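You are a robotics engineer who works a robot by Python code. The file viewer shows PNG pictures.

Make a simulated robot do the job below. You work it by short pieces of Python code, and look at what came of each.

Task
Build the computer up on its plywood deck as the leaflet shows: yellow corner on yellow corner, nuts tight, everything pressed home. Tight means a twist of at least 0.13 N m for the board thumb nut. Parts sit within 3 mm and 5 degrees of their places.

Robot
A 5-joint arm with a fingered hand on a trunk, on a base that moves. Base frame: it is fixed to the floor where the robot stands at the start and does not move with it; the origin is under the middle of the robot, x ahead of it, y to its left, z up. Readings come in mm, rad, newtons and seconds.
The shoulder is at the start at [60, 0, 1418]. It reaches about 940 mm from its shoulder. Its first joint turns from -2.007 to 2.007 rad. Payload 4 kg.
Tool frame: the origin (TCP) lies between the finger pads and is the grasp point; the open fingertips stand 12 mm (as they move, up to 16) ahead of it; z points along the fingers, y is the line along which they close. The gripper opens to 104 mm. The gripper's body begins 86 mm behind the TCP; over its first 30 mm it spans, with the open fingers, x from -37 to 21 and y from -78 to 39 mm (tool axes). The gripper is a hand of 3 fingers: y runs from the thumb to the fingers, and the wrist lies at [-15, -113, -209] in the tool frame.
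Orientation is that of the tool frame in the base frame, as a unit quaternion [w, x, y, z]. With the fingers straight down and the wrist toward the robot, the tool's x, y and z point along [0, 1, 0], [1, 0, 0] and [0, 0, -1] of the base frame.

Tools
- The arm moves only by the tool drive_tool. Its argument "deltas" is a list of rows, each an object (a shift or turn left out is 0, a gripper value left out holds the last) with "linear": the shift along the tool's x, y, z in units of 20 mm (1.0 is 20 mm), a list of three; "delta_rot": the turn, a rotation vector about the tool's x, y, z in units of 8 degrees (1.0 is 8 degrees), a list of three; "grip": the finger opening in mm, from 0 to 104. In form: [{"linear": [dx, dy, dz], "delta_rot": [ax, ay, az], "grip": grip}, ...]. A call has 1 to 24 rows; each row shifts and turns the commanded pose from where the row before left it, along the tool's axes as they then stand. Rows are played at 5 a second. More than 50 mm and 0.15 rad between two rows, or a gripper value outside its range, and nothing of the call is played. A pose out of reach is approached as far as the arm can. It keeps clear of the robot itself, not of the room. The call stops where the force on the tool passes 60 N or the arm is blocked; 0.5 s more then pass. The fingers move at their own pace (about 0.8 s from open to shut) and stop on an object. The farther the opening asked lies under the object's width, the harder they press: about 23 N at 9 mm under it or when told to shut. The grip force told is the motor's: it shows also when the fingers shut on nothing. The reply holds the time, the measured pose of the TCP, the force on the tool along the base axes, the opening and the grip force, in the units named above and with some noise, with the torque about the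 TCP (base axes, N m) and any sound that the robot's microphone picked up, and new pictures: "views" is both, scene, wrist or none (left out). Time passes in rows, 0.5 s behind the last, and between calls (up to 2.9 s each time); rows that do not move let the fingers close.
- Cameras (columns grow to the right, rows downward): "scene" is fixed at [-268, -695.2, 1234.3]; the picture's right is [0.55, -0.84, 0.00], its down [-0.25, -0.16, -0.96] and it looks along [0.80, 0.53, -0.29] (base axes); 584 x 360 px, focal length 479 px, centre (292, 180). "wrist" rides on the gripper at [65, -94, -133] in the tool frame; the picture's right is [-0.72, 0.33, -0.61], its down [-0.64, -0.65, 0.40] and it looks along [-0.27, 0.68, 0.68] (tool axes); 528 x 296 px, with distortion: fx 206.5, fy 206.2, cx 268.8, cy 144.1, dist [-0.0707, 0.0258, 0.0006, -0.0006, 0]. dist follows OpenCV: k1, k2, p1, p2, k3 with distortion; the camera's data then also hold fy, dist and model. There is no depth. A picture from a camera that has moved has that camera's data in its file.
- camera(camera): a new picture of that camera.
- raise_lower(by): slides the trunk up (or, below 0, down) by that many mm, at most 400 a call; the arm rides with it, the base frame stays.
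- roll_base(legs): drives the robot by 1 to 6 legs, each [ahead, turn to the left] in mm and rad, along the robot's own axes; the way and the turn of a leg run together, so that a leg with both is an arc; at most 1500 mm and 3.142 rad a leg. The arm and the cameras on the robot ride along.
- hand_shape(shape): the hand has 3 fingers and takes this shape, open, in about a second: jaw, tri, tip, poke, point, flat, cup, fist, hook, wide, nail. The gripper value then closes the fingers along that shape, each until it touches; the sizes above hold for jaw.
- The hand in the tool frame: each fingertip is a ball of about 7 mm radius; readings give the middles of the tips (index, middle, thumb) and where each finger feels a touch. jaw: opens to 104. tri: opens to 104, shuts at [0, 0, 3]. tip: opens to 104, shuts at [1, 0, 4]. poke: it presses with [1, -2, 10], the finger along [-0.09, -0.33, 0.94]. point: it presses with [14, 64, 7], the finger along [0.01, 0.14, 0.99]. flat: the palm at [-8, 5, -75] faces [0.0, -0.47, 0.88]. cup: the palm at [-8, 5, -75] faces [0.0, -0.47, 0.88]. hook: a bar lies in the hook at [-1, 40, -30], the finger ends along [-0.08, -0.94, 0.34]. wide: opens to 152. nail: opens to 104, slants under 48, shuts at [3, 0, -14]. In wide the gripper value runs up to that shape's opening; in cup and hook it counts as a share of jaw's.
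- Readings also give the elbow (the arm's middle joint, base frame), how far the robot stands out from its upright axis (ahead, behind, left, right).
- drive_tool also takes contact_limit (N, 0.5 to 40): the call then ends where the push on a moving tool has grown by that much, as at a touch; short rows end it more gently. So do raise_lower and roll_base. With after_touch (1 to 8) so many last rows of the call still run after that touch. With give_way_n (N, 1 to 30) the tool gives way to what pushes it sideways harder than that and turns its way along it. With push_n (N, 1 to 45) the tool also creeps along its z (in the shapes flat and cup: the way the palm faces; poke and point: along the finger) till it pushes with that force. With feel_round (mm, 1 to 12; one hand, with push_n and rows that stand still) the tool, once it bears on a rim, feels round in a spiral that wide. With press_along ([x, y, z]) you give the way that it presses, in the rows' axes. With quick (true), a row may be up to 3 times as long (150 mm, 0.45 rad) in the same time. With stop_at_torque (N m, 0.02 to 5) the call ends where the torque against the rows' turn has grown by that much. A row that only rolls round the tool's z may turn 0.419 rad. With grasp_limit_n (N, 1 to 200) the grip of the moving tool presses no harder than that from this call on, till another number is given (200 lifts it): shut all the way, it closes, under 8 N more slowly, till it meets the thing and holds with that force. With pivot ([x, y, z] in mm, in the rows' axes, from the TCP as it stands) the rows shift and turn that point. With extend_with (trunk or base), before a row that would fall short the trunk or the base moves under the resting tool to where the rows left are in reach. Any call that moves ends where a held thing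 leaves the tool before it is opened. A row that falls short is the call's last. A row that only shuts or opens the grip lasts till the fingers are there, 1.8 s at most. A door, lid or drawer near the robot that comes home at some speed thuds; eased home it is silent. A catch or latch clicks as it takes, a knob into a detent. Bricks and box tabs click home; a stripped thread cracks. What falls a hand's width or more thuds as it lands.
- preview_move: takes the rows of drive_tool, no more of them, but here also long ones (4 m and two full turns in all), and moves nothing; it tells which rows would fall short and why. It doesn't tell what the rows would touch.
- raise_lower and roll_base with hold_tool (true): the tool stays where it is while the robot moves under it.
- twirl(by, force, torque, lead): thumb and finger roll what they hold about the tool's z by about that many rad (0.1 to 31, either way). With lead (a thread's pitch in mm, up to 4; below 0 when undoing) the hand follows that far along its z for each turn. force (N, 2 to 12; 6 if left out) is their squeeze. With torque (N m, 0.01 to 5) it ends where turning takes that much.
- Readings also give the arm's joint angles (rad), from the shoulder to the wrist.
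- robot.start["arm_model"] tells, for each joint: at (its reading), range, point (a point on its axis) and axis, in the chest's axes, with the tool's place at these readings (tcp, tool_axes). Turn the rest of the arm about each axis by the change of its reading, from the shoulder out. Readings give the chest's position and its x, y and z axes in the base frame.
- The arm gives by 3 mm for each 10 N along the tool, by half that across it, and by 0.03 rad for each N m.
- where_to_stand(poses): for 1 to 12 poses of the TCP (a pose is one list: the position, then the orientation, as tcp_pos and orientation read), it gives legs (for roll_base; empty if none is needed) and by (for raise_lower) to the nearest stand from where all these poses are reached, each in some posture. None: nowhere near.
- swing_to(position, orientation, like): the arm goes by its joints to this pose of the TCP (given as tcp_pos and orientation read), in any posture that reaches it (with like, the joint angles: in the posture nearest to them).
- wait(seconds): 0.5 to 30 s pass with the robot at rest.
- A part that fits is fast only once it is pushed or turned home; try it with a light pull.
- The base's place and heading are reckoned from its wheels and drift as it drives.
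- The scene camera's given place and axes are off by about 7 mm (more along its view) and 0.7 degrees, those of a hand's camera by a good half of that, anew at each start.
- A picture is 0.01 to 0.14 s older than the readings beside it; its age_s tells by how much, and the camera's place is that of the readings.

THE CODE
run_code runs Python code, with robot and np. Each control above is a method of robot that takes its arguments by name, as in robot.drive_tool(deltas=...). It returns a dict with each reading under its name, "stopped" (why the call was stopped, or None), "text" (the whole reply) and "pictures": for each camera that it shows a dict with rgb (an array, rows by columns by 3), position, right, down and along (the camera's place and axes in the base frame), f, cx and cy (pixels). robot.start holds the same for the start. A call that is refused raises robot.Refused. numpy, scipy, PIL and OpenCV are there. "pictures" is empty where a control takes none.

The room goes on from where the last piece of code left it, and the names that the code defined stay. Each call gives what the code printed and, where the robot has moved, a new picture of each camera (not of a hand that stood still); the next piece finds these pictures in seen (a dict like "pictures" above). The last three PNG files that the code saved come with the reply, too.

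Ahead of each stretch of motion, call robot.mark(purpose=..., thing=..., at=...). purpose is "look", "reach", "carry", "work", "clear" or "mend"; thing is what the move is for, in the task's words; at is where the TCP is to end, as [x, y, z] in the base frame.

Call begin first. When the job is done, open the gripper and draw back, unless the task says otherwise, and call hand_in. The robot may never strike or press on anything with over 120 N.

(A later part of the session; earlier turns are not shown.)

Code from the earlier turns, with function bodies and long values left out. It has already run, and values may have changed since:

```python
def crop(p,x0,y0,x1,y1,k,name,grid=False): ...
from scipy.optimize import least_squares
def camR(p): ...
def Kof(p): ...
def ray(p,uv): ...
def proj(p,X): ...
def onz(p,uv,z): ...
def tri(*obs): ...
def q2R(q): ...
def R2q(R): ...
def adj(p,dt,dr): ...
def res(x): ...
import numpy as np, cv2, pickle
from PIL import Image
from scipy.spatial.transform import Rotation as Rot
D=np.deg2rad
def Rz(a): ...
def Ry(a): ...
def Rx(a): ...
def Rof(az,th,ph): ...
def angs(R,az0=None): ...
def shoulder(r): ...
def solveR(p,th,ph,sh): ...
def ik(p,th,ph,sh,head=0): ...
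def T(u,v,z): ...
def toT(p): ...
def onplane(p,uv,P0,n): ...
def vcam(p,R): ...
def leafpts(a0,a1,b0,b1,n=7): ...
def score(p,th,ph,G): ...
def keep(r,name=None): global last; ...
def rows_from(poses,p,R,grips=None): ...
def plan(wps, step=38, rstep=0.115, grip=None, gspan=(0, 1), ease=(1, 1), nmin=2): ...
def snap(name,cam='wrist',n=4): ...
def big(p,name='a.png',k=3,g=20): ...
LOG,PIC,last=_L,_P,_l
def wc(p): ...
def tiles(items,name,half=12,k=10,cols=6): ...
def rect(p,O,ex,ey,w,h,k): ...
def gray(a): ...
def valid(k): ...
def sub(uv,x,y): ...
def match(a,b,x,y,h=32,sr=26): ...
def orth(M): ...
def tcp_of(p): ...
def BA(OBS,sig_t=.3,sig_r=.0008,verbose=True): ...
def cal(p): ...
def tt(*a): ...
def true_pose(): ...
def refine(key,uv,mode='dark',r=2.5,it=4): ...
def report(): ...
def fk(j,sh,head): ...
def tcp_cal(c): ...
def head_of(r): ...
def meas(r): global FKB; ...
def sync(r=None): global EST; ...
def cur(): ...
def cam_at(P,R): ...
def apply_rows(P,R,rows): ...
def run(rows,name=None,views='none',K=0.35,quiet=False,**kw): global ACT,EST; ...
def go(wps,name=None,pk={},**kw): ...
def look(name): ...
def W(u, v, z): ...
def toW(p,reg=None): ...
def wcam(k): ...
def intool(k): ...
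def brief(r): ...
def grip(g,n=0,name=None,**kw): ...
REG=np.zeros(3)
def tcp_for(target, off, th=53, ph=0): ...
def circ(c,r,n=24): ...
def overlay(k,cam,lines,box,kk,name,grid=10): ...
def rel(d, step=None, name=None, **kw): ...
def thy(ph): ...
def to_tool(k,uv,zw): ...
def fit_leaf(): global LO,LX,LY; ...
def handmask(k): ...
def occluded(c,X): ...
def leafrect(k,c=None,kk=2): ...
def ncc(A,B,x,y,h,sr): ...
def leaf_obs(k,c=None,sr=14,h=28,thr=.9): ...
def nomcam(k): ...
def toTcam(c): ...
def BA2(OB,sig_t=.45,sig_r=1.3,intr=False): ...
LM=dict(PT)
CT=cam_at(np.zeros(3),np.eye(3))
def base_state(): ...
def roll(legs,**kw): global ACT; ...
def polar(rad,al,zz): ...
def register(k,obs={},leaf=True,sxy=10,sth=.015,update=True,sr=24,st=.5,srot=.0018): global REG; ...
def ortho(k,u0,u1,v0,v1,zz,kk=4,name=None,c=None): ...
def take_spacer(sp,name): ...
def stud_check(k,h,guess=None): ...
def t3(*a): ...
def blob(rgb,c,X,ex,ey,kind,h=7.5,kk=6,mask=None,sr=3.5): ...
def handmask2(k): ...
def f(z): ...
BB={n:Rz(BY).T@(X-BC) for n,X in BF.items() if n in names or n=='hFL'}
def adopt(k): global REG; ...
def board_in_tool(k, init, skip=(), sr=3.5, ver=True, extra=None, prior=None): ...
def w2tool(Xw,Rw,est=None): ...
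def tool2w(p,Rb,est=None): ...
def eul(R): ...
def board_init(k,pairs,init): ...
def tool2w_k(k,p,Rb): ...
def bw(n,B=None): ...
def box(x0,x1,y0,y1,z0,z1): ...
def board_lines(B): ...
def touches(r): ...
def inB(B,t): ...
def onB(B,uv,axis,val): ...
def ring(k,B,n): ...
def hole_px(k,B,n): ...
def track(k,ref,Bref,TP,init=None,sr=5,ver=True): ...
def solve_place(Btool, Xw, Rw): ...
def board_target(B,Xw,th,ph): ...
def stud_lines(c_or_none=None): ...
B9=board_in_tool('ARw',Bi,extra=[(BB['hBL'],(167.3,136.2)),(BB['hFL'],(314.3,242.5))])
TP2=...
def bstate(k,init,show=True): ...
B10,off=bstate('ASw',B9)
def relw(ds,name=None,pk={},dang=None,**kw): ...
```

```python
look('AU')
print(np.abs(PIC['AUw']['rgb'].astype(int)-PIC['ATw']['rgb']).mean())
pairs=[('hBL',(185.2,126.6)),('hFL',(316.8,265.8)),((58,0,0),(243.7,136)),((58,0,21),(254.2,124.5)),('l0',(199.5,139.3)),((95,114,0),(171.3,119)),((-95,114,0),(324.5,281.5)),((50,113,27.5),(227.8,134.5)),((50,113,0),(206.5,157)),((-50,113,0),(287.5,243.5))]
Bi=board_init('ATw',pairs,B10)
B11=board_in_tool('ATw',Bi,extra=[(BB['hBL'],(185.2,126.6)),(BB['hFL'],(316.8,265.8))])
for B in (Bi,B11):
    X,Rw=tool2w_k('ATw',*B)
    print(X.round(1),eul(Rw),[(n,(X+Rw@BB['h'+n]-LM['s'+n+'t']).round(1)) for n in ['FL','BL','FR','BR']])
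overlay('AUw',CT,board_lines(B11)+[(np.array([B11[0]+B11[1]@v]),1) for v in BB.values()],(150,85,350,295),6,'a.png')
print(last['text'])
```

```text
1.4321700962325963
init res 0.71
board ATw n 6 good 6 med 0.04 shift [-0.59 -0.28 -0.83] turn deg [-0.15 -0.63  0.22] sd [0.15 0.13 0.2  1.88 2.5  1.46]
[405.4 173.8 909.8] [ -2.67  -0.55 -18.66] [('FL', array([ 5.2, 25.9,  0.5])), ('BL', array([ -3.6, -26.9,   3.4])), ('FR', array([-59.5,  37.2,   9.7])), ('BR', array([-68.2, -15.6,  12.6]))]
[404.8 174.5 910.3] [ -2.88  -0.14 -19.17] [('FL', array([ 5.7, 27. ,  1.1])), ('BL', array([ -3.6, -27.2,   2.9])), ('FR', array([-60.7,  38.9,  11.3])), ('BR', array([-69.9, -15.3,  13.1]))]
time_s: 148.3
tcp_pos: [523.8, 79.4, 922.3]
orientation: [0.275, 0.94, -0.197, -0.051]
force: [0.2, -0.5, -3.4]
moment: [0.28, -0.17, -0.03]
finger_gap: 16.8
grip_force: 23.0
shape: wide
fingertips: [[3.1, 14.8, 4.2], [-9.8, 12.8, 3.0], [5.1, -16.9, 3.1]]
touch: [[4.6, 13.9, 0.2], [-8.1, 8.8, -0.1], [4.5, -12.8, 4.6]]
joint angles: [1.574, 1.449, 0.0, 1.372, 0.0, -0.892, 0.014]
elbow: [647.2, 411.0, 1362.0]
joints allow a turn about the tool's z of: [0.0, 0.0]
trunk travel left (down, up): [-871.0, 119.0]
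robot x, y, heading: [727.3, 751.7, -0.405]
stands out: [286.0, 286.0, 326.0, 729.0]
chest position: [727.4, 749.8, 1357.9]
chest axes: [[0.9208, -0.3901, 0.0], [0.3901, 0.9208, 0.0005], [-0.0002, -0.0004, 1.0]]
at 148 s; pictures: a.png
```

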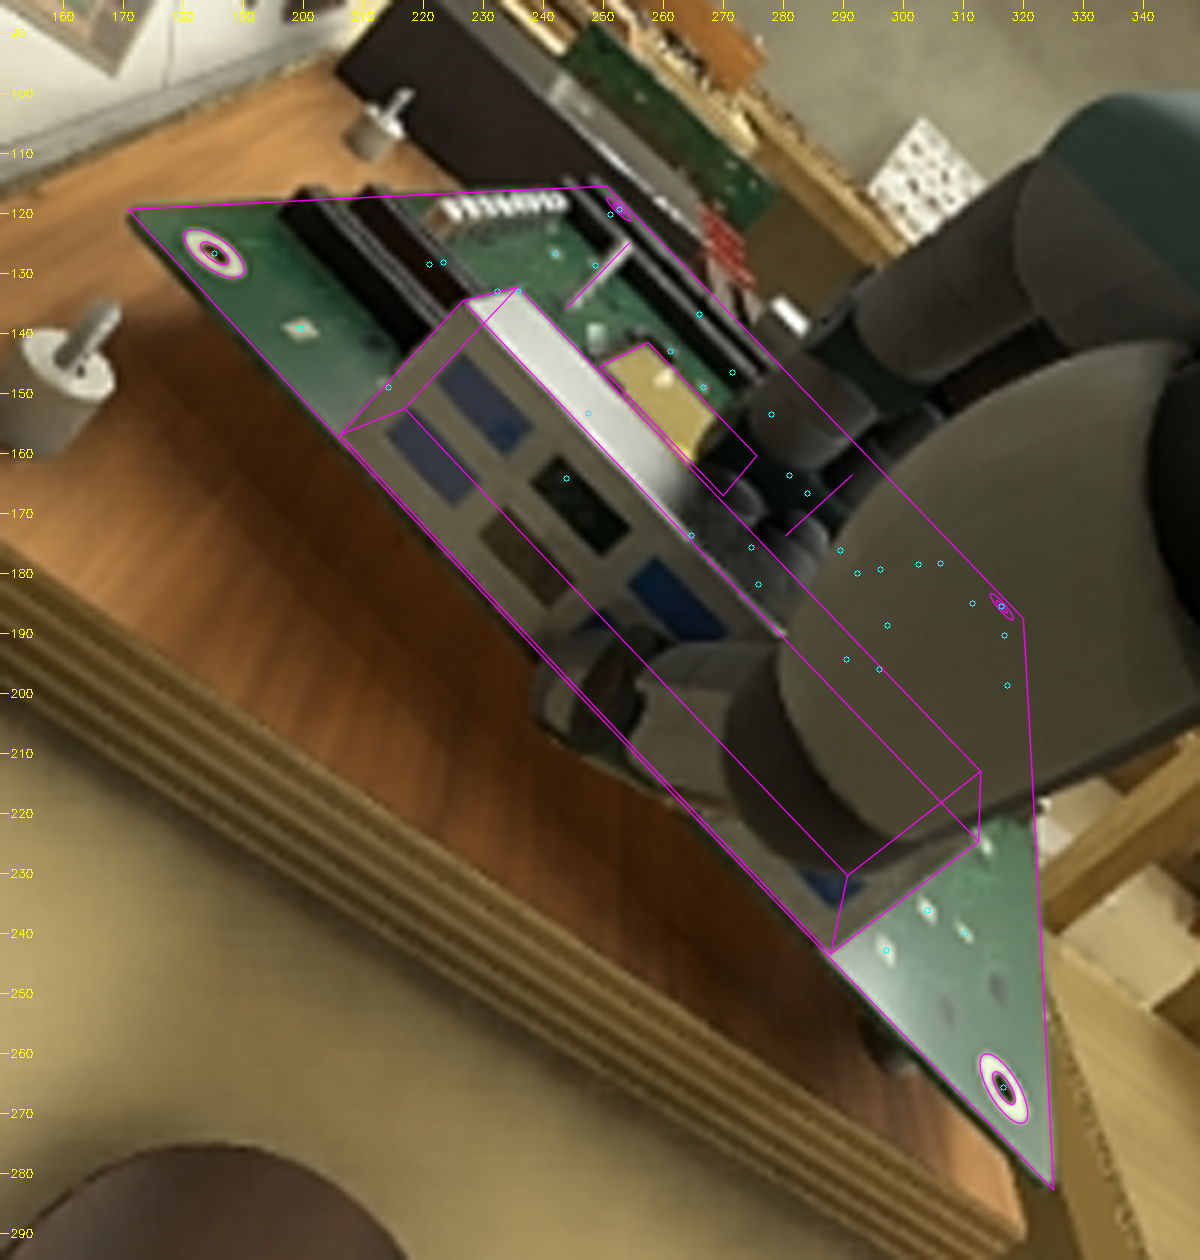

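```python
def hole_goal(B,n,off_now,off_want,dth=0,dph=0,ver=True):
    p,R,a=cur(); h=B[0]+B[1]@BB['h'+n]; tg=p+R@h+Rz(REG[2])@T(*(np.array(off_want,float)-off_now))
    th,ph=np.rad2deg(a[1])+dth,np.rad2deg(a[2])+dph
    P=tcp_for(tg,h,th,ph); R2,_=solveR(P,D(th),D(ph),shoulder(last))
    if ver:
        X,Rw=tool2w(*B,est=(P,R2)); c=lambda q:(X+Rw@np.array(q,float)).round(1)
        print('tcp',toW(P).round(1),round(th,1),round(ph,1),eul(Rw),'FL',c(BB['hFL']),'BL',c(BB['hBL']),'cBR',c((95,-114,0)),'cFR',c((-95,-114,0)))
    return P,th,ph
X,Rw=tool2w_k('ATw',*B11); offFL=X+Rw@BB['hFL']-LM['sFLt']
for dth,dph in [(0,0),(-3,0),(0,3),(-3,3),(-3,-3)]:
    g=hole_goal(B11,'FL',offFL,(0,0,4.5),dth,dph)
    R2,_=solveR(g[0],D(g[1]),D(g[2]),shoulder(last)); print('    unbuckled:',eul(tool2w(*B10,est=(g[0],R2))[1]))
```

```text
tcp [431.8 245.  925.2] 20.5 0.8 [ -2.83  -0.15 -19.72] FL [352.9 272.7 907.7] BL [513.1 215.3 909.6] cBR [448.8   7.1 920.2] cFR [270.   71.2 918.1]
    unbuckled: [-2.69  0.85 -0.43]
tcp [431.8 245.9 926.5] 17.5 0.8 [ -5.81  -0.61 -19.72] FL [352.9 272.7 907.7] BL [513.1 215.5 912.5] cBR [448.9   8.1 934. ] cFR [270.   72.  928.7]
    unbuckled: [-5.69  0.89 -0.45]
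tcp [430.2 243.2 929. ] 20.5 3.8 [ -2.4   -2.91 -21.1 ] FL [352.9 272.7 907.7] BL [511.5 211.6 917.5] cBR [442.    5.  924.9] cFR [265.   73.1 914.1]
    unbuckled: [-2.72 -1.92 -1.82]
tcp [430.2 244.4 930.4] 17.5 3.8 [ -5.38  -3.4  -21.02] FL [352.9 272.7 907.7] BL [511.5 212.2 920.5] cBR [442.    6.2 938.8] cFR [265.   73.7 924.6]
    unbuckled: [-5.72 -1.91 -1.76]
tcp [433.1 247.5 922.5] 17.5 -2.2 [ -6.25   2.16 -18.41] FL [352.9 272.7 907.7] BL [514.3 218.7 904.4] cBR [455.4  10.1 928.8] cFR [275.2  70.3 932.6]
    unbuckled: [-5.67  3.69  0.84]
at 148 s; pictures: none, as the robot has not moved
```

```python
TP3=[((185.2,126.6),2,0,6),((199.5,139.3),2,0,4),((316.8,265.8),2,0,6),((297,243),2,0,4),((304,236),2,0,4),((316,250),2,0,4),((226.5,143.5),1,113,4),((238,155.5),1,113,4),((214,156.5),1,113,4),((225,168.5),1,113,4),((242.5,160.5),1,113,4),((254,172),1,113,4),((234,169),1,113,4),((245.5,181),1,113,4),((259,177.5),1,113,4),((289,235),1,113,4),((242,127),2,0,4),((260,147),2,2.5,5),((232,119.5),2,7,6),((249,129.5),2,0,0)][:-1]
def bstate(k,init,ref='ATw',Bref=None,tp=None):
    Bref=B11 if Bref is None else Bref; tp=TP3 if tp is None else tp
    register(k,update=False)
    B=track(k,ref,Bref,tp,init,sr=7); B=track(k,ref,Bref,tp,B,sr=3,ver=False)
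    X,Rw=tool2w_k(k,*B); off={n:(X+Rw@BB['h'+n]-LM['s'+n+'t']) for n in ['FL','BL','FR','BR']}
    print(X.round(1),eul(Rw),' '.join(n+str(o.round(1)) for n,o in off.items()))
    return B,off
robot.mark(purpose='mend',thing='board',at=list(W(430,244,930)))
g1=hole_goal(B11,'FL',offFL,(5,24,6),-2.0,2); g2=hole_goal(B11,'FL',offFL,(0,0,5.5),-2.7,3)
go([g1,g2],'AV',pk=dict(step=4,rstep=.015),contact_limit=3)
B12,off=bstate('AVw',B11)
overlay('AVw',CT,board_lines(B12),(150,85,350,295),5,'a.png')
overlay('AVw',wcam('AVw'),stud_lines(),(280,225,350,295),12,'b.png')
```

```text
tcp [435.9 269.1 930.2] 18.5 2.8 [ -4.52  -2.32 -20.22] FL [357.9 296.7 909.2] BL [517.5 238.2 918.3] cBR [451.1  31.  934.1] cFR [273.   96.3 924. ]
tcp [430.2 244.3 931.3] 17.8 3.8 [ -5.08  -3.35 -21.03] FL [352.9 272.7 908.7] BL [511.5 212.2 921.2] cBR [442.    6.1 938.4] cFR [265.   73.6 924.5]
t 149.3 az,th,ph [-90.6  20.3   1.1] F [-0.1 -0.8 -4.2] M [ 0.278 -0.067 -0.1  ] gap 15.7 gf 22.8 STOP
   | touch: [[5.8, 13.3, -0.3], [-10.1, 10.5, 2.6], [1.0, -12.6, 5.6]]
   | stopped in row 2: the force on the tool changed by as much as was asked; the commanded pose now lies on the row's line, as far along as the tool got
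   rows 12 est [437.  272.6 921.2] meas-cmd [  6.7  28.3 -10.1] [2.6  2.56 1.53] tips [[6.5, 15.2, 4.0], [-8.9, 14.1, 4.5], [2.0, -17.3, 1.8]]
reg AVw leaf 19 drift [0.2 0.2] 0.0 extra [ 0.03 -0.03 -0.01] [-0.4 -0.4  0.2] rms 0.08 []
   tcp [436.8 272.4 921.2] shoulder [ 427.9  970.  1358. ] H -0.28
track AVw n 10 med 0.13 max 0.45 rel shift [15.03  2.   -2.39] turn [1.16 1.32 9.41] sd [ 1.01  0.88  1.34 13.19  6.94  5.4 ]
[419.1 170.8 908.6] [-1.84  0.86 -9.72] FL[-0.1 14.2  3. ] BL[ -2.4 -13.    0.9] FR[-33.3  17.3   9.9] BR[-35.4  -9.8   7.8]
at 149 s; pictures: scene, wrist, a.png, b.png
```

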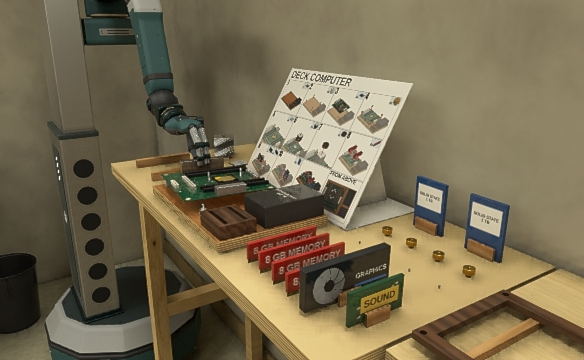

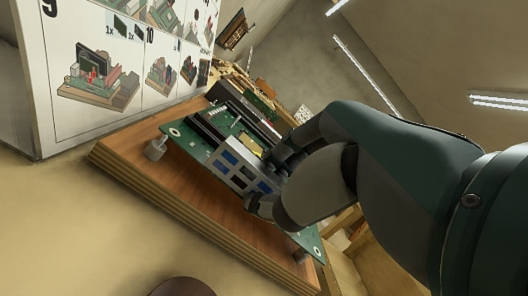

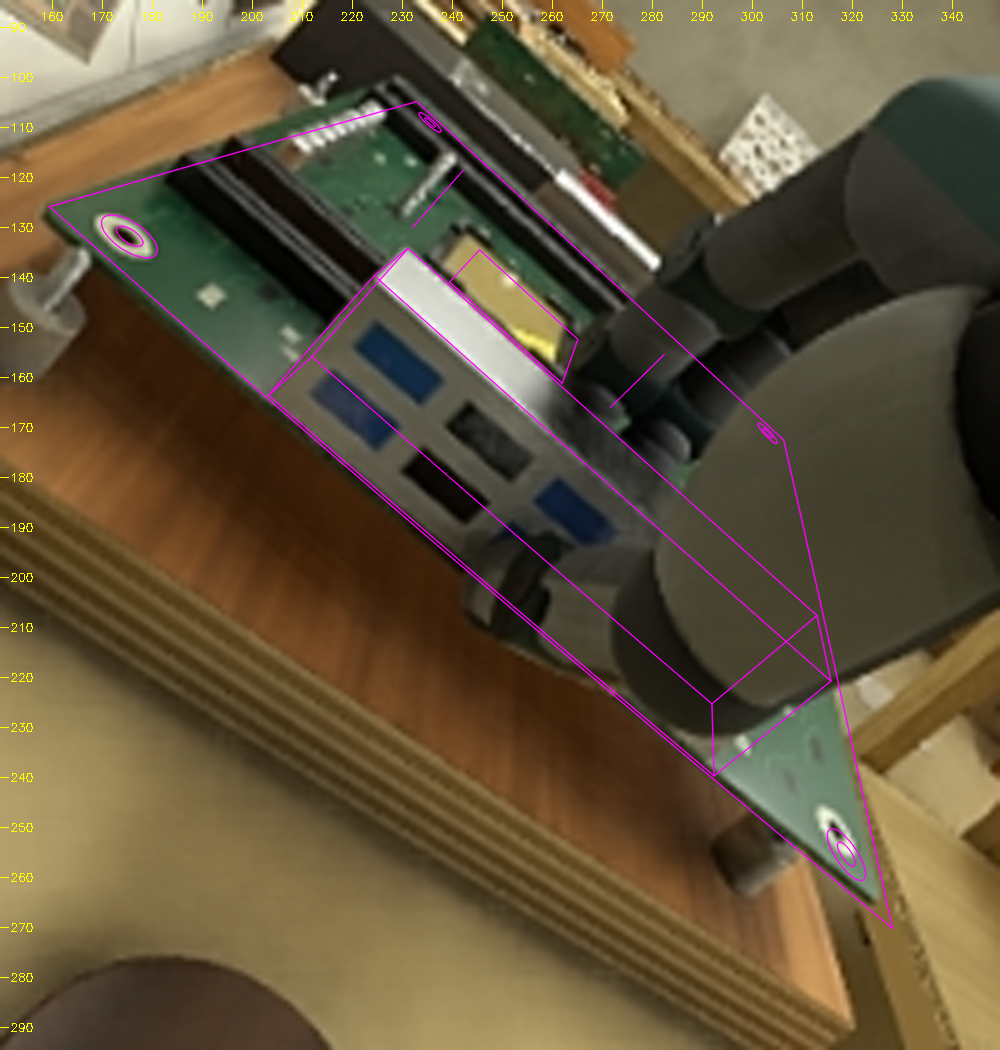

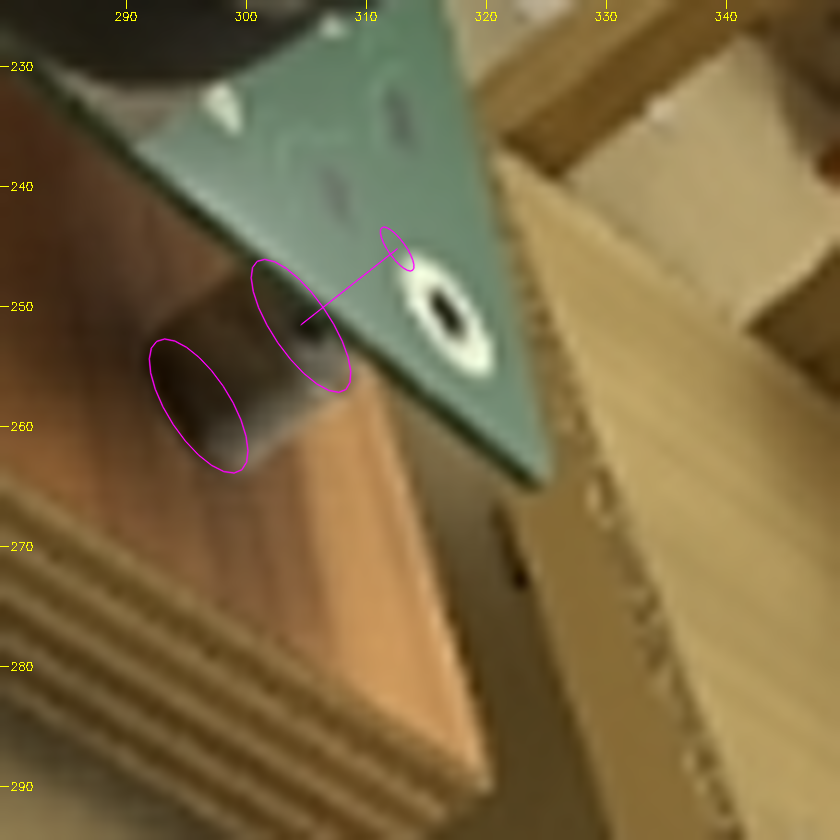

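```python
def holes_px(k,guess):
    # centres of the light rings near the guessed pixels
    out=[]
    g=PIC[k]['rgb'].astype(float); 
    for (x,y) in guess:
        x0,y0=int(x)-11,int(y)-11; s=g[y0:y0+23,x0:x0+23].min(2); s=cv2.resize(s,None,fx=6,fy=6,interpolation=cv2.INTER_CUBIC)
        thr=(np.percentile(s,98)+np.median(s))/2; m=(s>thr).astype(np.uint8)
        cs,_=cv2.findContours(m,cv2.RETR_EXTERNAL,cv2.CHAIN_APPROX_NONE); c=min([c for c in cs if len(c)>60],key=lambda c:np.linalg.norm(c[:,0].mean(0)-69))
        (cx,cy),ax,an=cv2.fitEllipse(c); out.append((x0+(cx+.5)/6-.5,y0+(cy+.5)/6-.5))
    return out
print(holes_px('ARw',[(167,136),(314,242)]),holes_px('AVw',[(175,131),(316,250)]))
hb,hf=holes_px('AVw',[(175,131),(316,250)])
pairs=[('hBL',hb),('hFL',hf),((58,0,0),(230.5,127.3)),((58,0,21),(240.5,115.3)),('l0',(191.5,143.5)),((95,114,0),(158.7,126)),((-95,114,0),(325,264.7)),((50,113,0),(203,163.5)),((-50,113,0),(290.3,236.7))]
Bi=board_init('AVw',pairs,B10)
B12=board_in_tool('AVw',Bi,extra=[(BB['hBL'],hb),(BB['hFL'],hf)])
for B in (Bi,B12):
    X,Rw=tool2w_k('AVw',*B)
    print(X.round(1),eul(Rw),[(n,(X+Rw@BB['h'+n]-LM['s'+n+'t']).round(1)) for n in ['FL','BL','FR','BR']])
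overlay('AVw',CT,board_lines(B12),(150,85,350,295),5,'a.png')
print(last['text'])
```

```text
[(167.25197474161783, 136.1333147684733), (314.4454511006673, 242.75976053873697)] [(174.21811803181967, 131.66942596435547), (316.70704396565753, 250.8051389058431)]
init res 0.44
board AVw n 10 good 10 med 0.07 shift [ 0.73 -0.68 -0.31] turn deg [ 0.31  0.36 -0.34] sd [0.1  0.12 0.15 1.25 1.5  0.89]
[422.9 167.  909.9] [-3.08  0.75 -7.75] [('FL', array([-0.3,  7.9,  1.8])), ('BL', array([ -1.7, -13.5,   0.2])), ('FR', array([-26.4,  10.2,  13.2])), ('BR', array([-27.7, -11.2,  11.5]))]
[423.7 167.7 909.8] [-2.78  0.64 -7.27] [('FL', array([-0.5,  8.1,  2.2])), ('BL', array([ -1.7, -11.9,   0.8])), ('FR', array([-24.9,  10.1,  12.4])), ('BR', array([-26. ,  -9.9,  11. ]))]
time_s: 149.3
tcp_pos: [522.6, 79.2, 921.7]
orientation: [0.277, 0.939, -0.199, -0.049]
force: [-0.4, -0.7, -4.2]
moment: [0.23, -0.17, -0.1]
finger_gap: 15.7
grip_force: 22.8
shape: wide
fingertips: [[6.5, 15.2, 4.0], [-8.9, 14.1, 4.5], [2.0, -17.3, 1.8]]
touch: [[5.8, 13.3, -0.3], [-10.1, 10.5, 2.6], [1.0, -12.6, 5.6]]
joint angles: [1.576, 1.45, 0.0, 1.368, 0.0, -0.892, 0.019]
elbow: [648.4, 410.3, 1361.9]
joints allow a turn about the tool's z of: [0.0, 0.0]
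trunk travel left (down, up): [-871.0, 119.0]
robot x, y, heading: [727.3, 751.7, -0.405]
stands out: [286.0, 286.0, 326.0, 730.0]
chest position: [727.3, 749.5, 1357.9]
chest axes: [[0.9207, -0.3902, -0.0001], [0.3902, 0.9207, 0.0007], [-0.0002, -0.0007, 1.0]]
stopped in row 2: the force on the tool changed by as much as was asked; the commanded pose now lies on the row's line, as far along as the tool got
at 149 s; pictures: a.png
```

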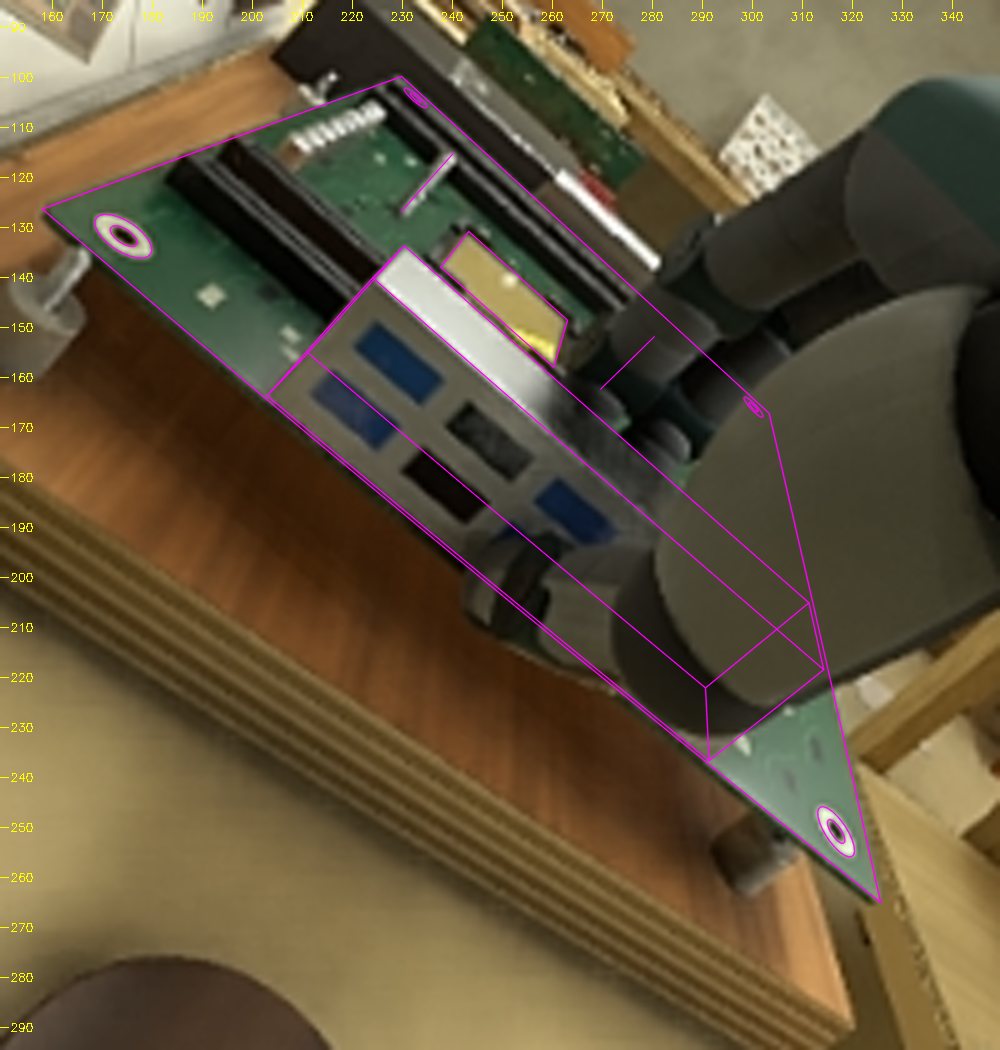

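```python
def bfit(k,inits,ver=True):
    register(k,update=False)
    best=None
    for B in inits:
        gb,gf=[proj(CT,B[0]+B[1]@BB[n]) for n in('hBL','hFL')]
        try: hb,hf=holes_px(k,[gb,gf])
        except Exception as e: print(e); continue
        p0,R0=B; Bs=np.array([BB['hBL'],BB['hFL']]); piv=p0+R0@np.array([0,103,15.])
        def mk(x):
            Rr=R0@Rot.from_rotvec(x[3:]/1000).as_matrix(); return piv+x[:3]-Rr@np.array([0,103,15.]),Rr
        f=lambda x:np.r_[(proj(CT,mk(x)[0]+Bs@mk(x)[1].T)-[hb,hf]).ravel()/.2,x/[1.5,1,1,8,30,200]]
        Bi=mk(least_squares(f,np.zeros(6)).x)
        try:
            Bn=board_in_tool(k,Bi,extra=[(BB['hBL'],hb),(BB['hFL'],hf)],ver=False); Bn=board_in_tool(k,Bn,extra=[(BB['hBL'],hb),(BB['hFL'],hf)],ver=ver)
        except Exception as e: print('fit failed',e); Bn=Bi
        X,Rw=tool2w_k(k,*Bn); off={n:(X+Rw@BB['h'+n]-LM['s'+n+'t']) for n in ['FL','BL','FR','BR']}
        print(X.round(1),eul(Rw),' '.join(n+str(o.round(1)) for n,o in off.items()),np.round([hb,hf],1).tolist())
        return Bn,off
def bshow(k,B):
    overlay(k,CT,board_lines(B),(140,85,340,285),5,'a.png')
    crop(PIC[k+''],140,115,200,170,12,'b1.png',10); crop(PIC[k],285,225,345,280,12,'b2.png',10)
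    Image.fromarray(np.hstack([np.array(Image.open('b1.png')),np.array(Image.open('b2.png'))])).save('b.png')
    import os; os.remove('b1.png'); os.remove('b2.png')
robot.mark(purpose='carry',thing='board',at=list(W(437.6,268.1,920)))
relw([(0.8,-4.3,-0.5)],name='AW',pk=dict(step=1.2),contact_limit=5)
B13,off=bfit('AWw',[B12]); bshow('AWw',B13)
```

```text
t 151.1 az,th,ph [-90.5  20.3   1.1] F [ 0.1  0.  -3.7] M [ 0.337 -0.052 -0.06 ] gap 15.3 gf 23.2 
   | touch: [[5.5, 12.3, 1.4], [-9.8, 10.1, 2.7], [-0.5, -12.1, 5.3]]
   rows 6 est [437.9 268.1 921. ] meas-cmd [ 0.2 -0.4  0.8] [ 0.   -0.02  0.04] tips [[6.5, 15.2, 4.0], [-9.7, 15.5, 4.0], [-0.1, -17.9, 2.5]]
reg AWw leaf 20 drift [0.  0.1] -0.0 extra [ 0.02 -0.02 -0.01] [-0.4 -0.4 -0. ] rms 0.06 []
   tcp [437.9 268.  921. ] shoulder [ 427.8  970.2 1358. ] H -0.27
board AWw n 10 good 10 med 0.08 shift [-0.  0.  0.] turn deg [ 0. -0.  0.] sd [0.1  0.12 0.15 1.24 1.5  0.86]
[429.  163.  910.2] [-3.28  1.72 -4.46] FL[-0.7 -0.2  3.3] BL[ -1.1 -12.1  -1.4] FR[-14.8   0.8  15.4] BR[-15.1 -11.   10.7] [[171.5, 135.3], [317.5, 247.4]]
at 151 s; pictures: scene, wrist, a.png, b.png
```

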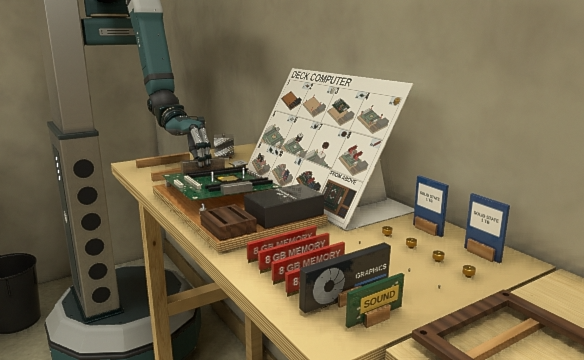

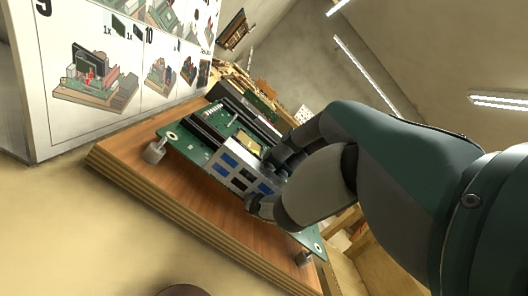

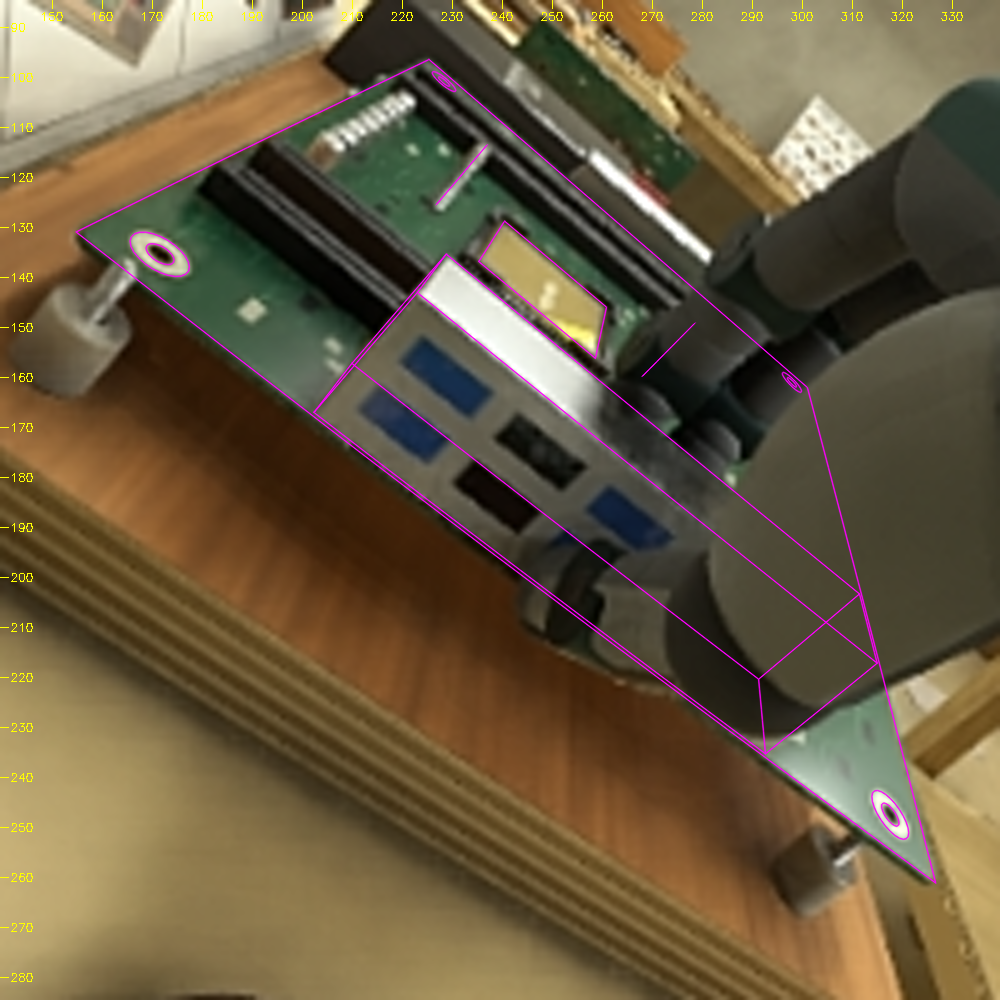

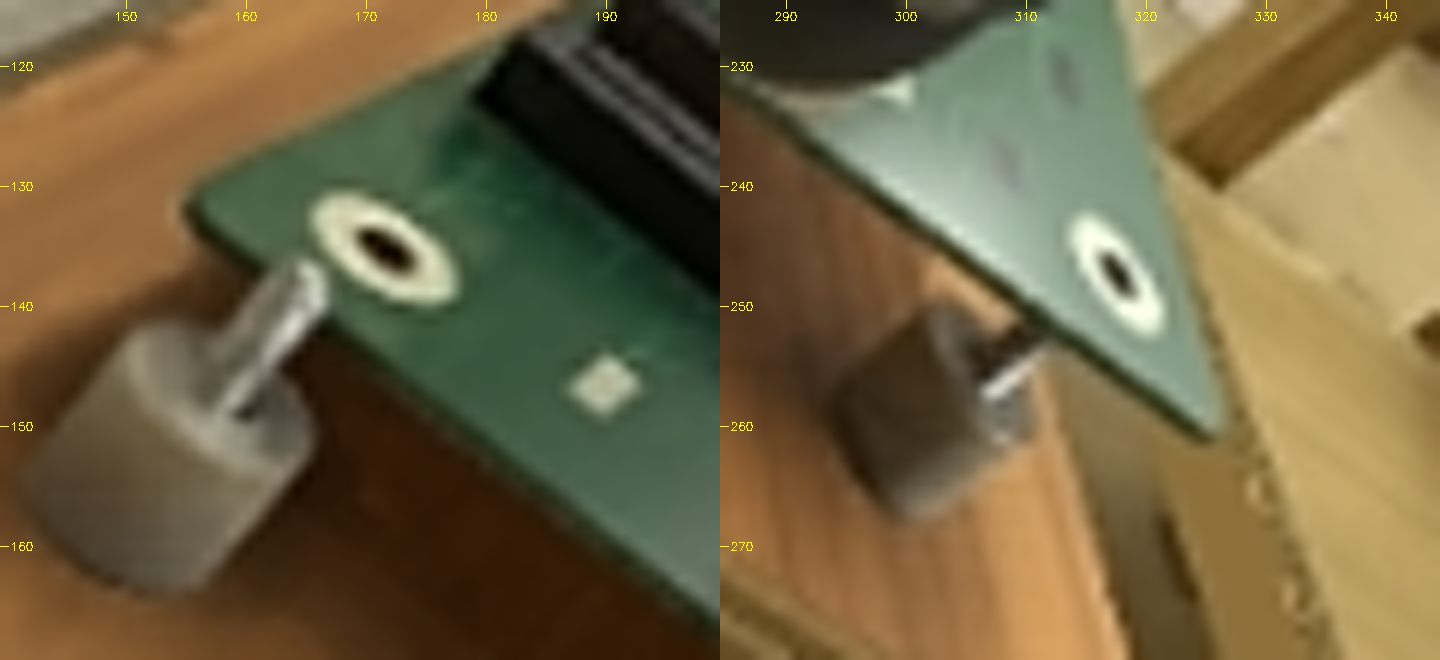

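```python
BB_mid=np.array([0,104,0.])
def mid_goal(B,d,dth=0,dph=0):
    p,R,a=cur(); h=B[0]+B[1]@BB_mid; tg=p+R@h+Rz(REG[2])@T(*d); th,ph=np.rad2deg(a[1])+dth,np.rad2deg(a[2])+dph
    return tcp_for(tg,h,th,ph),th,ph
go([mid_goal(B13,(0.6,0.1,-0.3),0,0.3),mid_goal(B13,(0.6,0.1,-3.2),0,2.4)],'AX',pk=dict(step=1.0,rstep=.012),contact_limit=3)
B14,off=bfit('AXw',[B13]); bshow('AXw',B14)
```

```text
t 152.8 az,th,ph [-90.6  20.3   3.3] F [-0.1 -0.8 -3.4] M [ 0.34  -0.008 -0.08 ] gap 15.3 gf 23.4 
   | touch: [[5.5, 12.0, 0.5], [-9.9, 11.1, 1.8], [-2.1, -13.6, 4.7]]
   rows 6 est [438.2 268.1 918. ] meas-cmd [ 1.1 -0.3  0.3] [-0.07  0.17  0.15] tips [[5.3, 13.5, 3.8], [-9.7, 15.5, 4.0], [0.2, -17.1, 3.3]]
reg AXw leaf 18 drift [1.6 0.2] -0.16 extra [ 0.13 -0.13 -0.04] [-0.8 -0.7  0.4] rms 0.1 []
   tcp [438.5 268.1 918. ] shoulder [ 427.8  970.2 1358. ] H -0.27
board AXw n 5 good 4 med 0.03 shift [ 0.    0.07 -0.16] turn deg [-0.1  -0.01 -0.01] sd [ 0.74  0.86  1.62 18.28 10.02  5.33]
[430.9 165.2 919.8] [-10.59   1.69  -3.74] FL[-0.4 -0.5 -0.6] BL[ -0.7 -10.4  -4.5] FR[-11.5   3.6  37.8] BR[-11.6  -6.3  33.9] [[168.7, 140.2], [319.5, 245.5]]
at 153 s; pictures: scene, wrist, a.png, b.png
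```

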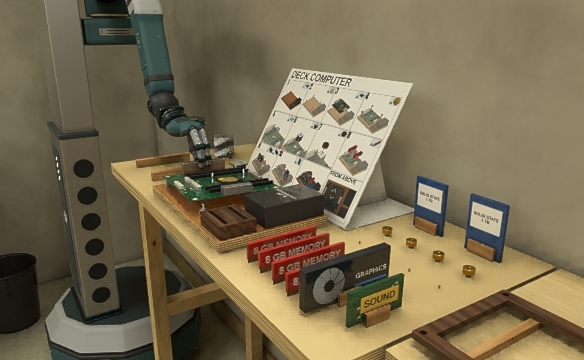

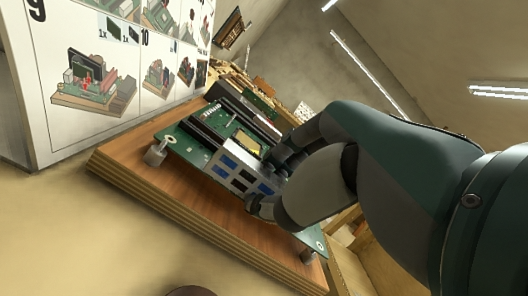

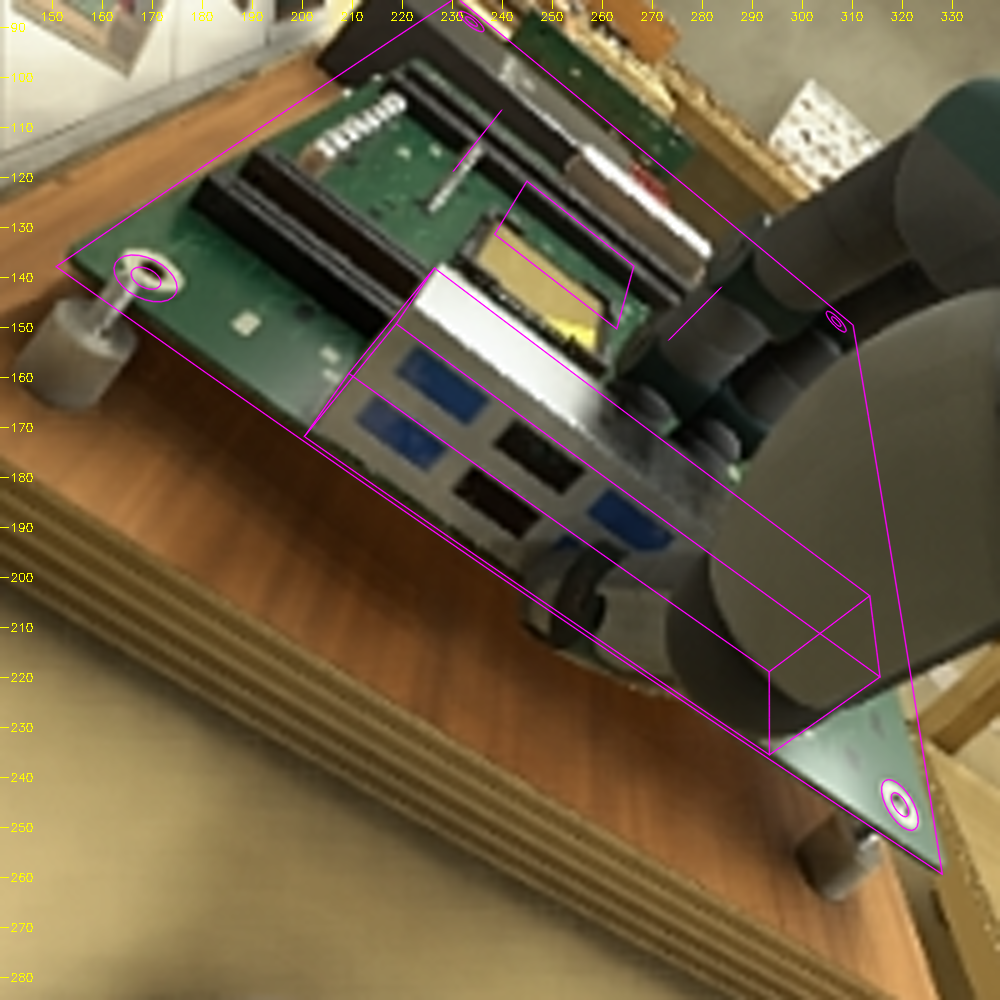

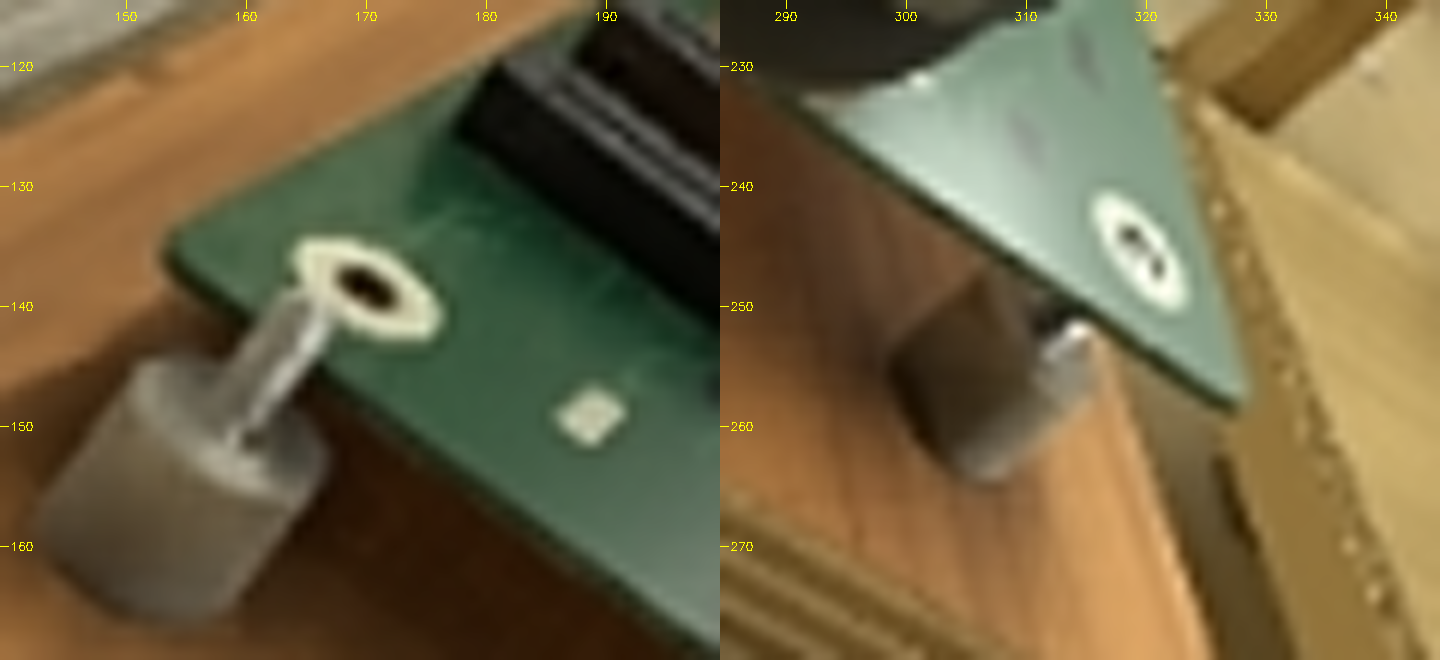

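```python
def bfit2(k,B,hb,hf):
    p0,R0=B; Bs=np.array([BB['hBL'],BB['hFL']]); piv=p0+R0@np.array([0,103,15.])
    def mk(x):
        Rr=R0@Rot.from_rotvec(x[3:]/1000).as_matrix(); return piv+x[:3]-Rr@np.array([0,103,15.]),Rr
    f=lambda x:np.r_[(proj(CT,mk(x)[0]+Bs@mk(x)[1].T)-[hb,hf]).ravel()/.2,x/[1.5,1,1,8,30,200]]
    Bi=mk(least_squares(f,np.zeros(6)).x); ex=[(BB['hBL'],hb),(BB['hFL'],hf)]
    Bn=board_in_tool(k,Bi,extra=ex,ver=False); Bn=board_in_tool(k,Bn,extra=ex)
    X,Rw=tool2w_k(k,*Bn); off={n:(X+Rw@BB['h'+n]-LM['s'+n+'t']) for n in ['FL','BL','FR','BR']}
    print(X.round(1),eul(Rw),' '.join(n+str(o.round(1)) for n,o in off.items()))
    return Bn,off
B14,off=bfit2('AXw',B13,(170.1,138.4),(319.5,245.5))
zF,zB=off['FL'][2],off['BL'][2]
dph=np.rad2deg(((zF+5.5)+(4.0-zB))/170); dz=(-5.5+4.0-zF-zB)/2; print(dph,dz)
go([mid_goal(B14,(0.1,-0.5,dz*.3-.3),0,dph*.4),mid_goal(B14,(0.1,-0.5,dz),0,dph+.3)],'AY',pk=dict(step=1.0,rstep=.02),contact_limit=5)
B15,off=bfit('AYw',[B14]); bshow('AYw',B15)
```

```text
board AXw n 9 good 9 med 0.07 shift [-0. -0. -0.] turn deg [0. 0. 0.] sd [0.1  0.13 0.16 1.44 1.58 0.97]
[429.5 163.  907.4] [-3.36  1.15 -4.44] FL[-0.2 -0.3 -0.5] BL[ -0.6 -12.   -3.5] FR[-14.3   0.7  11.8] BR[-14.6 -10.9   8.8]
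4.217122666518686 1.2419299984688905
t 154.4 az,th,ph [-90.8  20.1   7.7] F [-0.1 -0.8 -4.2] M [ 0.34  -0.008 -0.03 ] gap 15.8 gf 22.9 
   | touch: [[6.1, 11.3, 2.1], [-9.9, 9.8, 2.0], [-1.2, -13.4, 3.8]]
   rows 6 est [437.6 267.7 919.4] meas-cmd [1.5 0.2 0.6] [-0.25  0.2   0.12] tips [[5.3, 13.5, 3.8], [-9.7, 15.5, 4.0], [-1.5, -17.7, 2.9]]
reg AYw leaf 21 drift [ 2.1 -0.5] -0.18 extra [-0.17  0.23  0.07] [-1.7 -1.5  1. ] rms 0.08 []
   tcp [437.7 268.4 919.4] shoulder [ 427.9  970.2 1358. ] H -0.27
board AYw n 11 good 10 med 0.13 shift [ 0.05 -0.01 -0.01] turn deg [ 0.    0.03 -0.02] sd [0.1  0.18 0.19 1.41 1.8  0.96]
[429.5 163.4 909.5] [-3.74 -2.5  -4.38] FL[-0.1 -0.2 -4.2] BL[ -0.6 -11.3   3.6] FR[-14.4   0.9   9. ] BR[-14.8 -10.2  16.8] [[168.5, 139.9], [319.9, 242.5]]
at 154 s; pictures: scene, wrist, a.png, b.png
```

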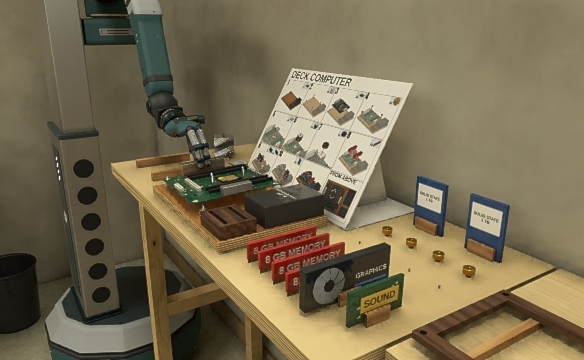

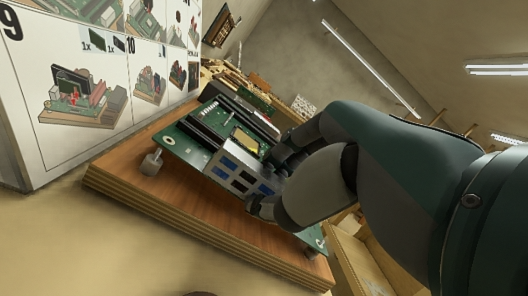

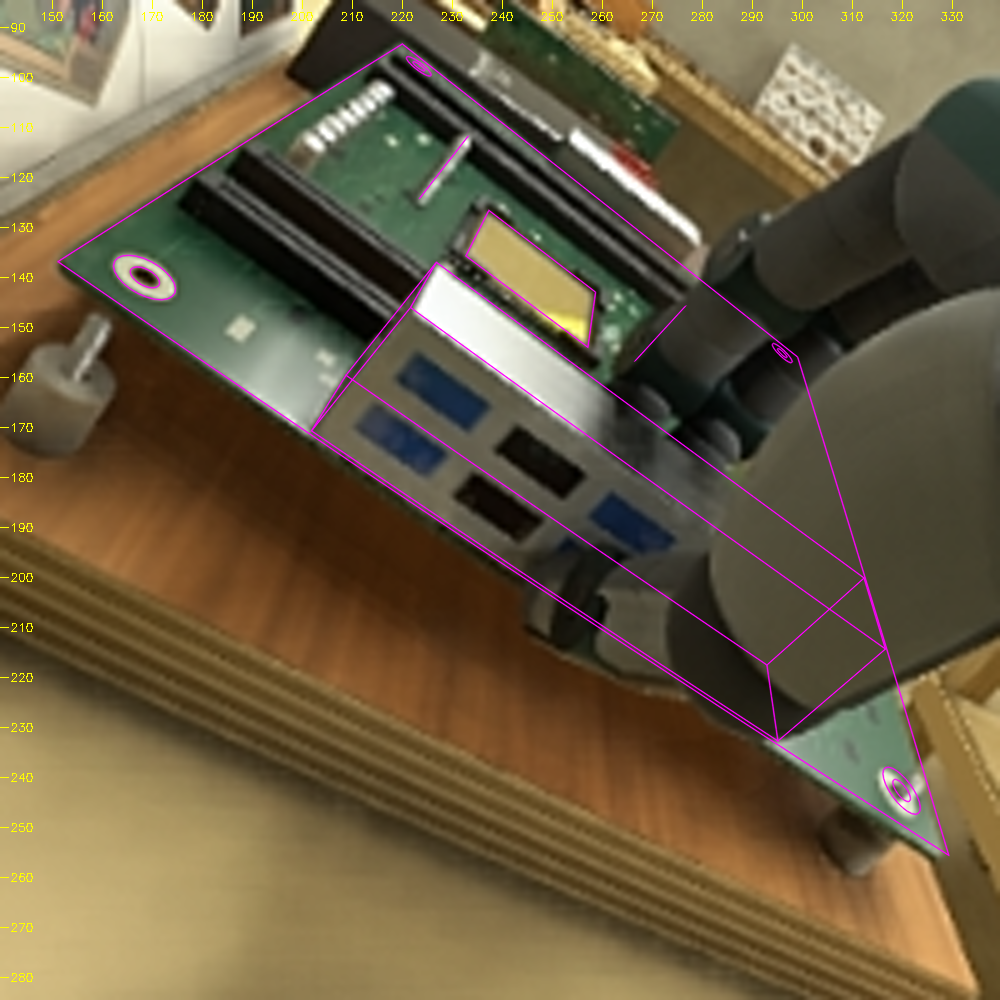

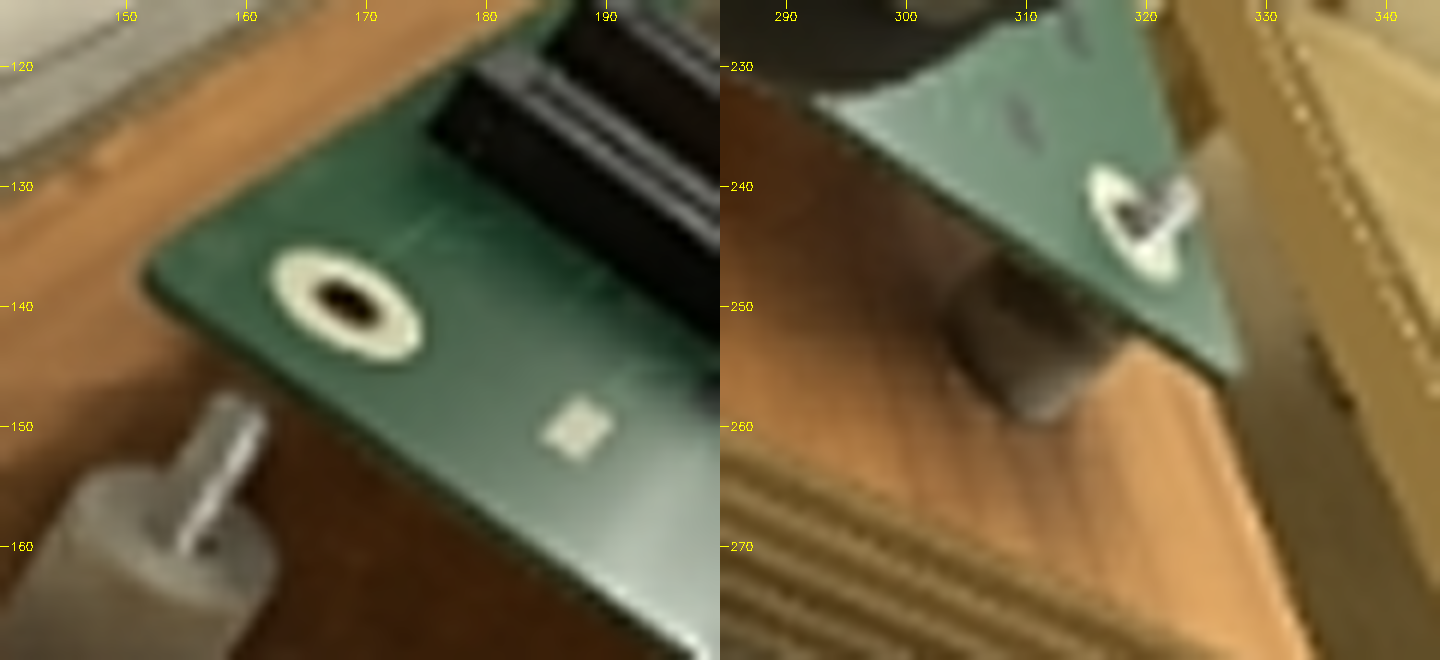

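```python
go([mid_goal(B15,(0.15,5.7,0))],'AZ',pk=dict(step=1.5),contact_limit=5)
B16,off=bfit('AZw',[B15]); bshow('AZw',B16)
```

```text
t 155.8 az,th,ph [-90.7  20.1   7.7] F [-2.6 -0.1 -5.1] M [0.36  0.022 0.07 ] gap 16.3 gf 23.7 
   | touch: [[6.7, 9.9, 2.1], [-10.5, 11.4, 1.8], [-1.0, -13.8, 4.9]]
   rows 6 est [438.2 273.2 919.5] meas-cmd [ 1.3 -0.4  0. ] [-0.15  0.21  0.24] tips [[5.3, 13.5, 3.8], [-9.7, 15.5, 4.0], [-1.5, -17.7, 2.9]]
reg AZw leaf 20 drift [ 2.3 -0.4] -0.21 extra [-0.36  0.57  0.12] [-1.1 -1.1  1.1] rms 0.1 []
   tcp [438.5 273.9 919.5] shoulder [ 427.6  970.1 1358. ] H -0.28
board AZw n 10 good 8 med 0.09 shift [ 0.01 -0.06  0.05] turn deg [0.04 0.03 0.01] sd [0.09 0.18 0.18 1.34 1.64 0.93]
[435.1 168.3 909.3] [-3.75 -2.46 -1.51] FL[ 0.1  0.7 -4.4] BL[ 0.  -1.9  3.1] FR[-3.8  1.3  9.1] BR[-3.7 -1.3 16.6] [[166.9, 141.7], [319.1, 239.0]]
at 156 s; pictures: scene, wrist, a.png, b.png
```

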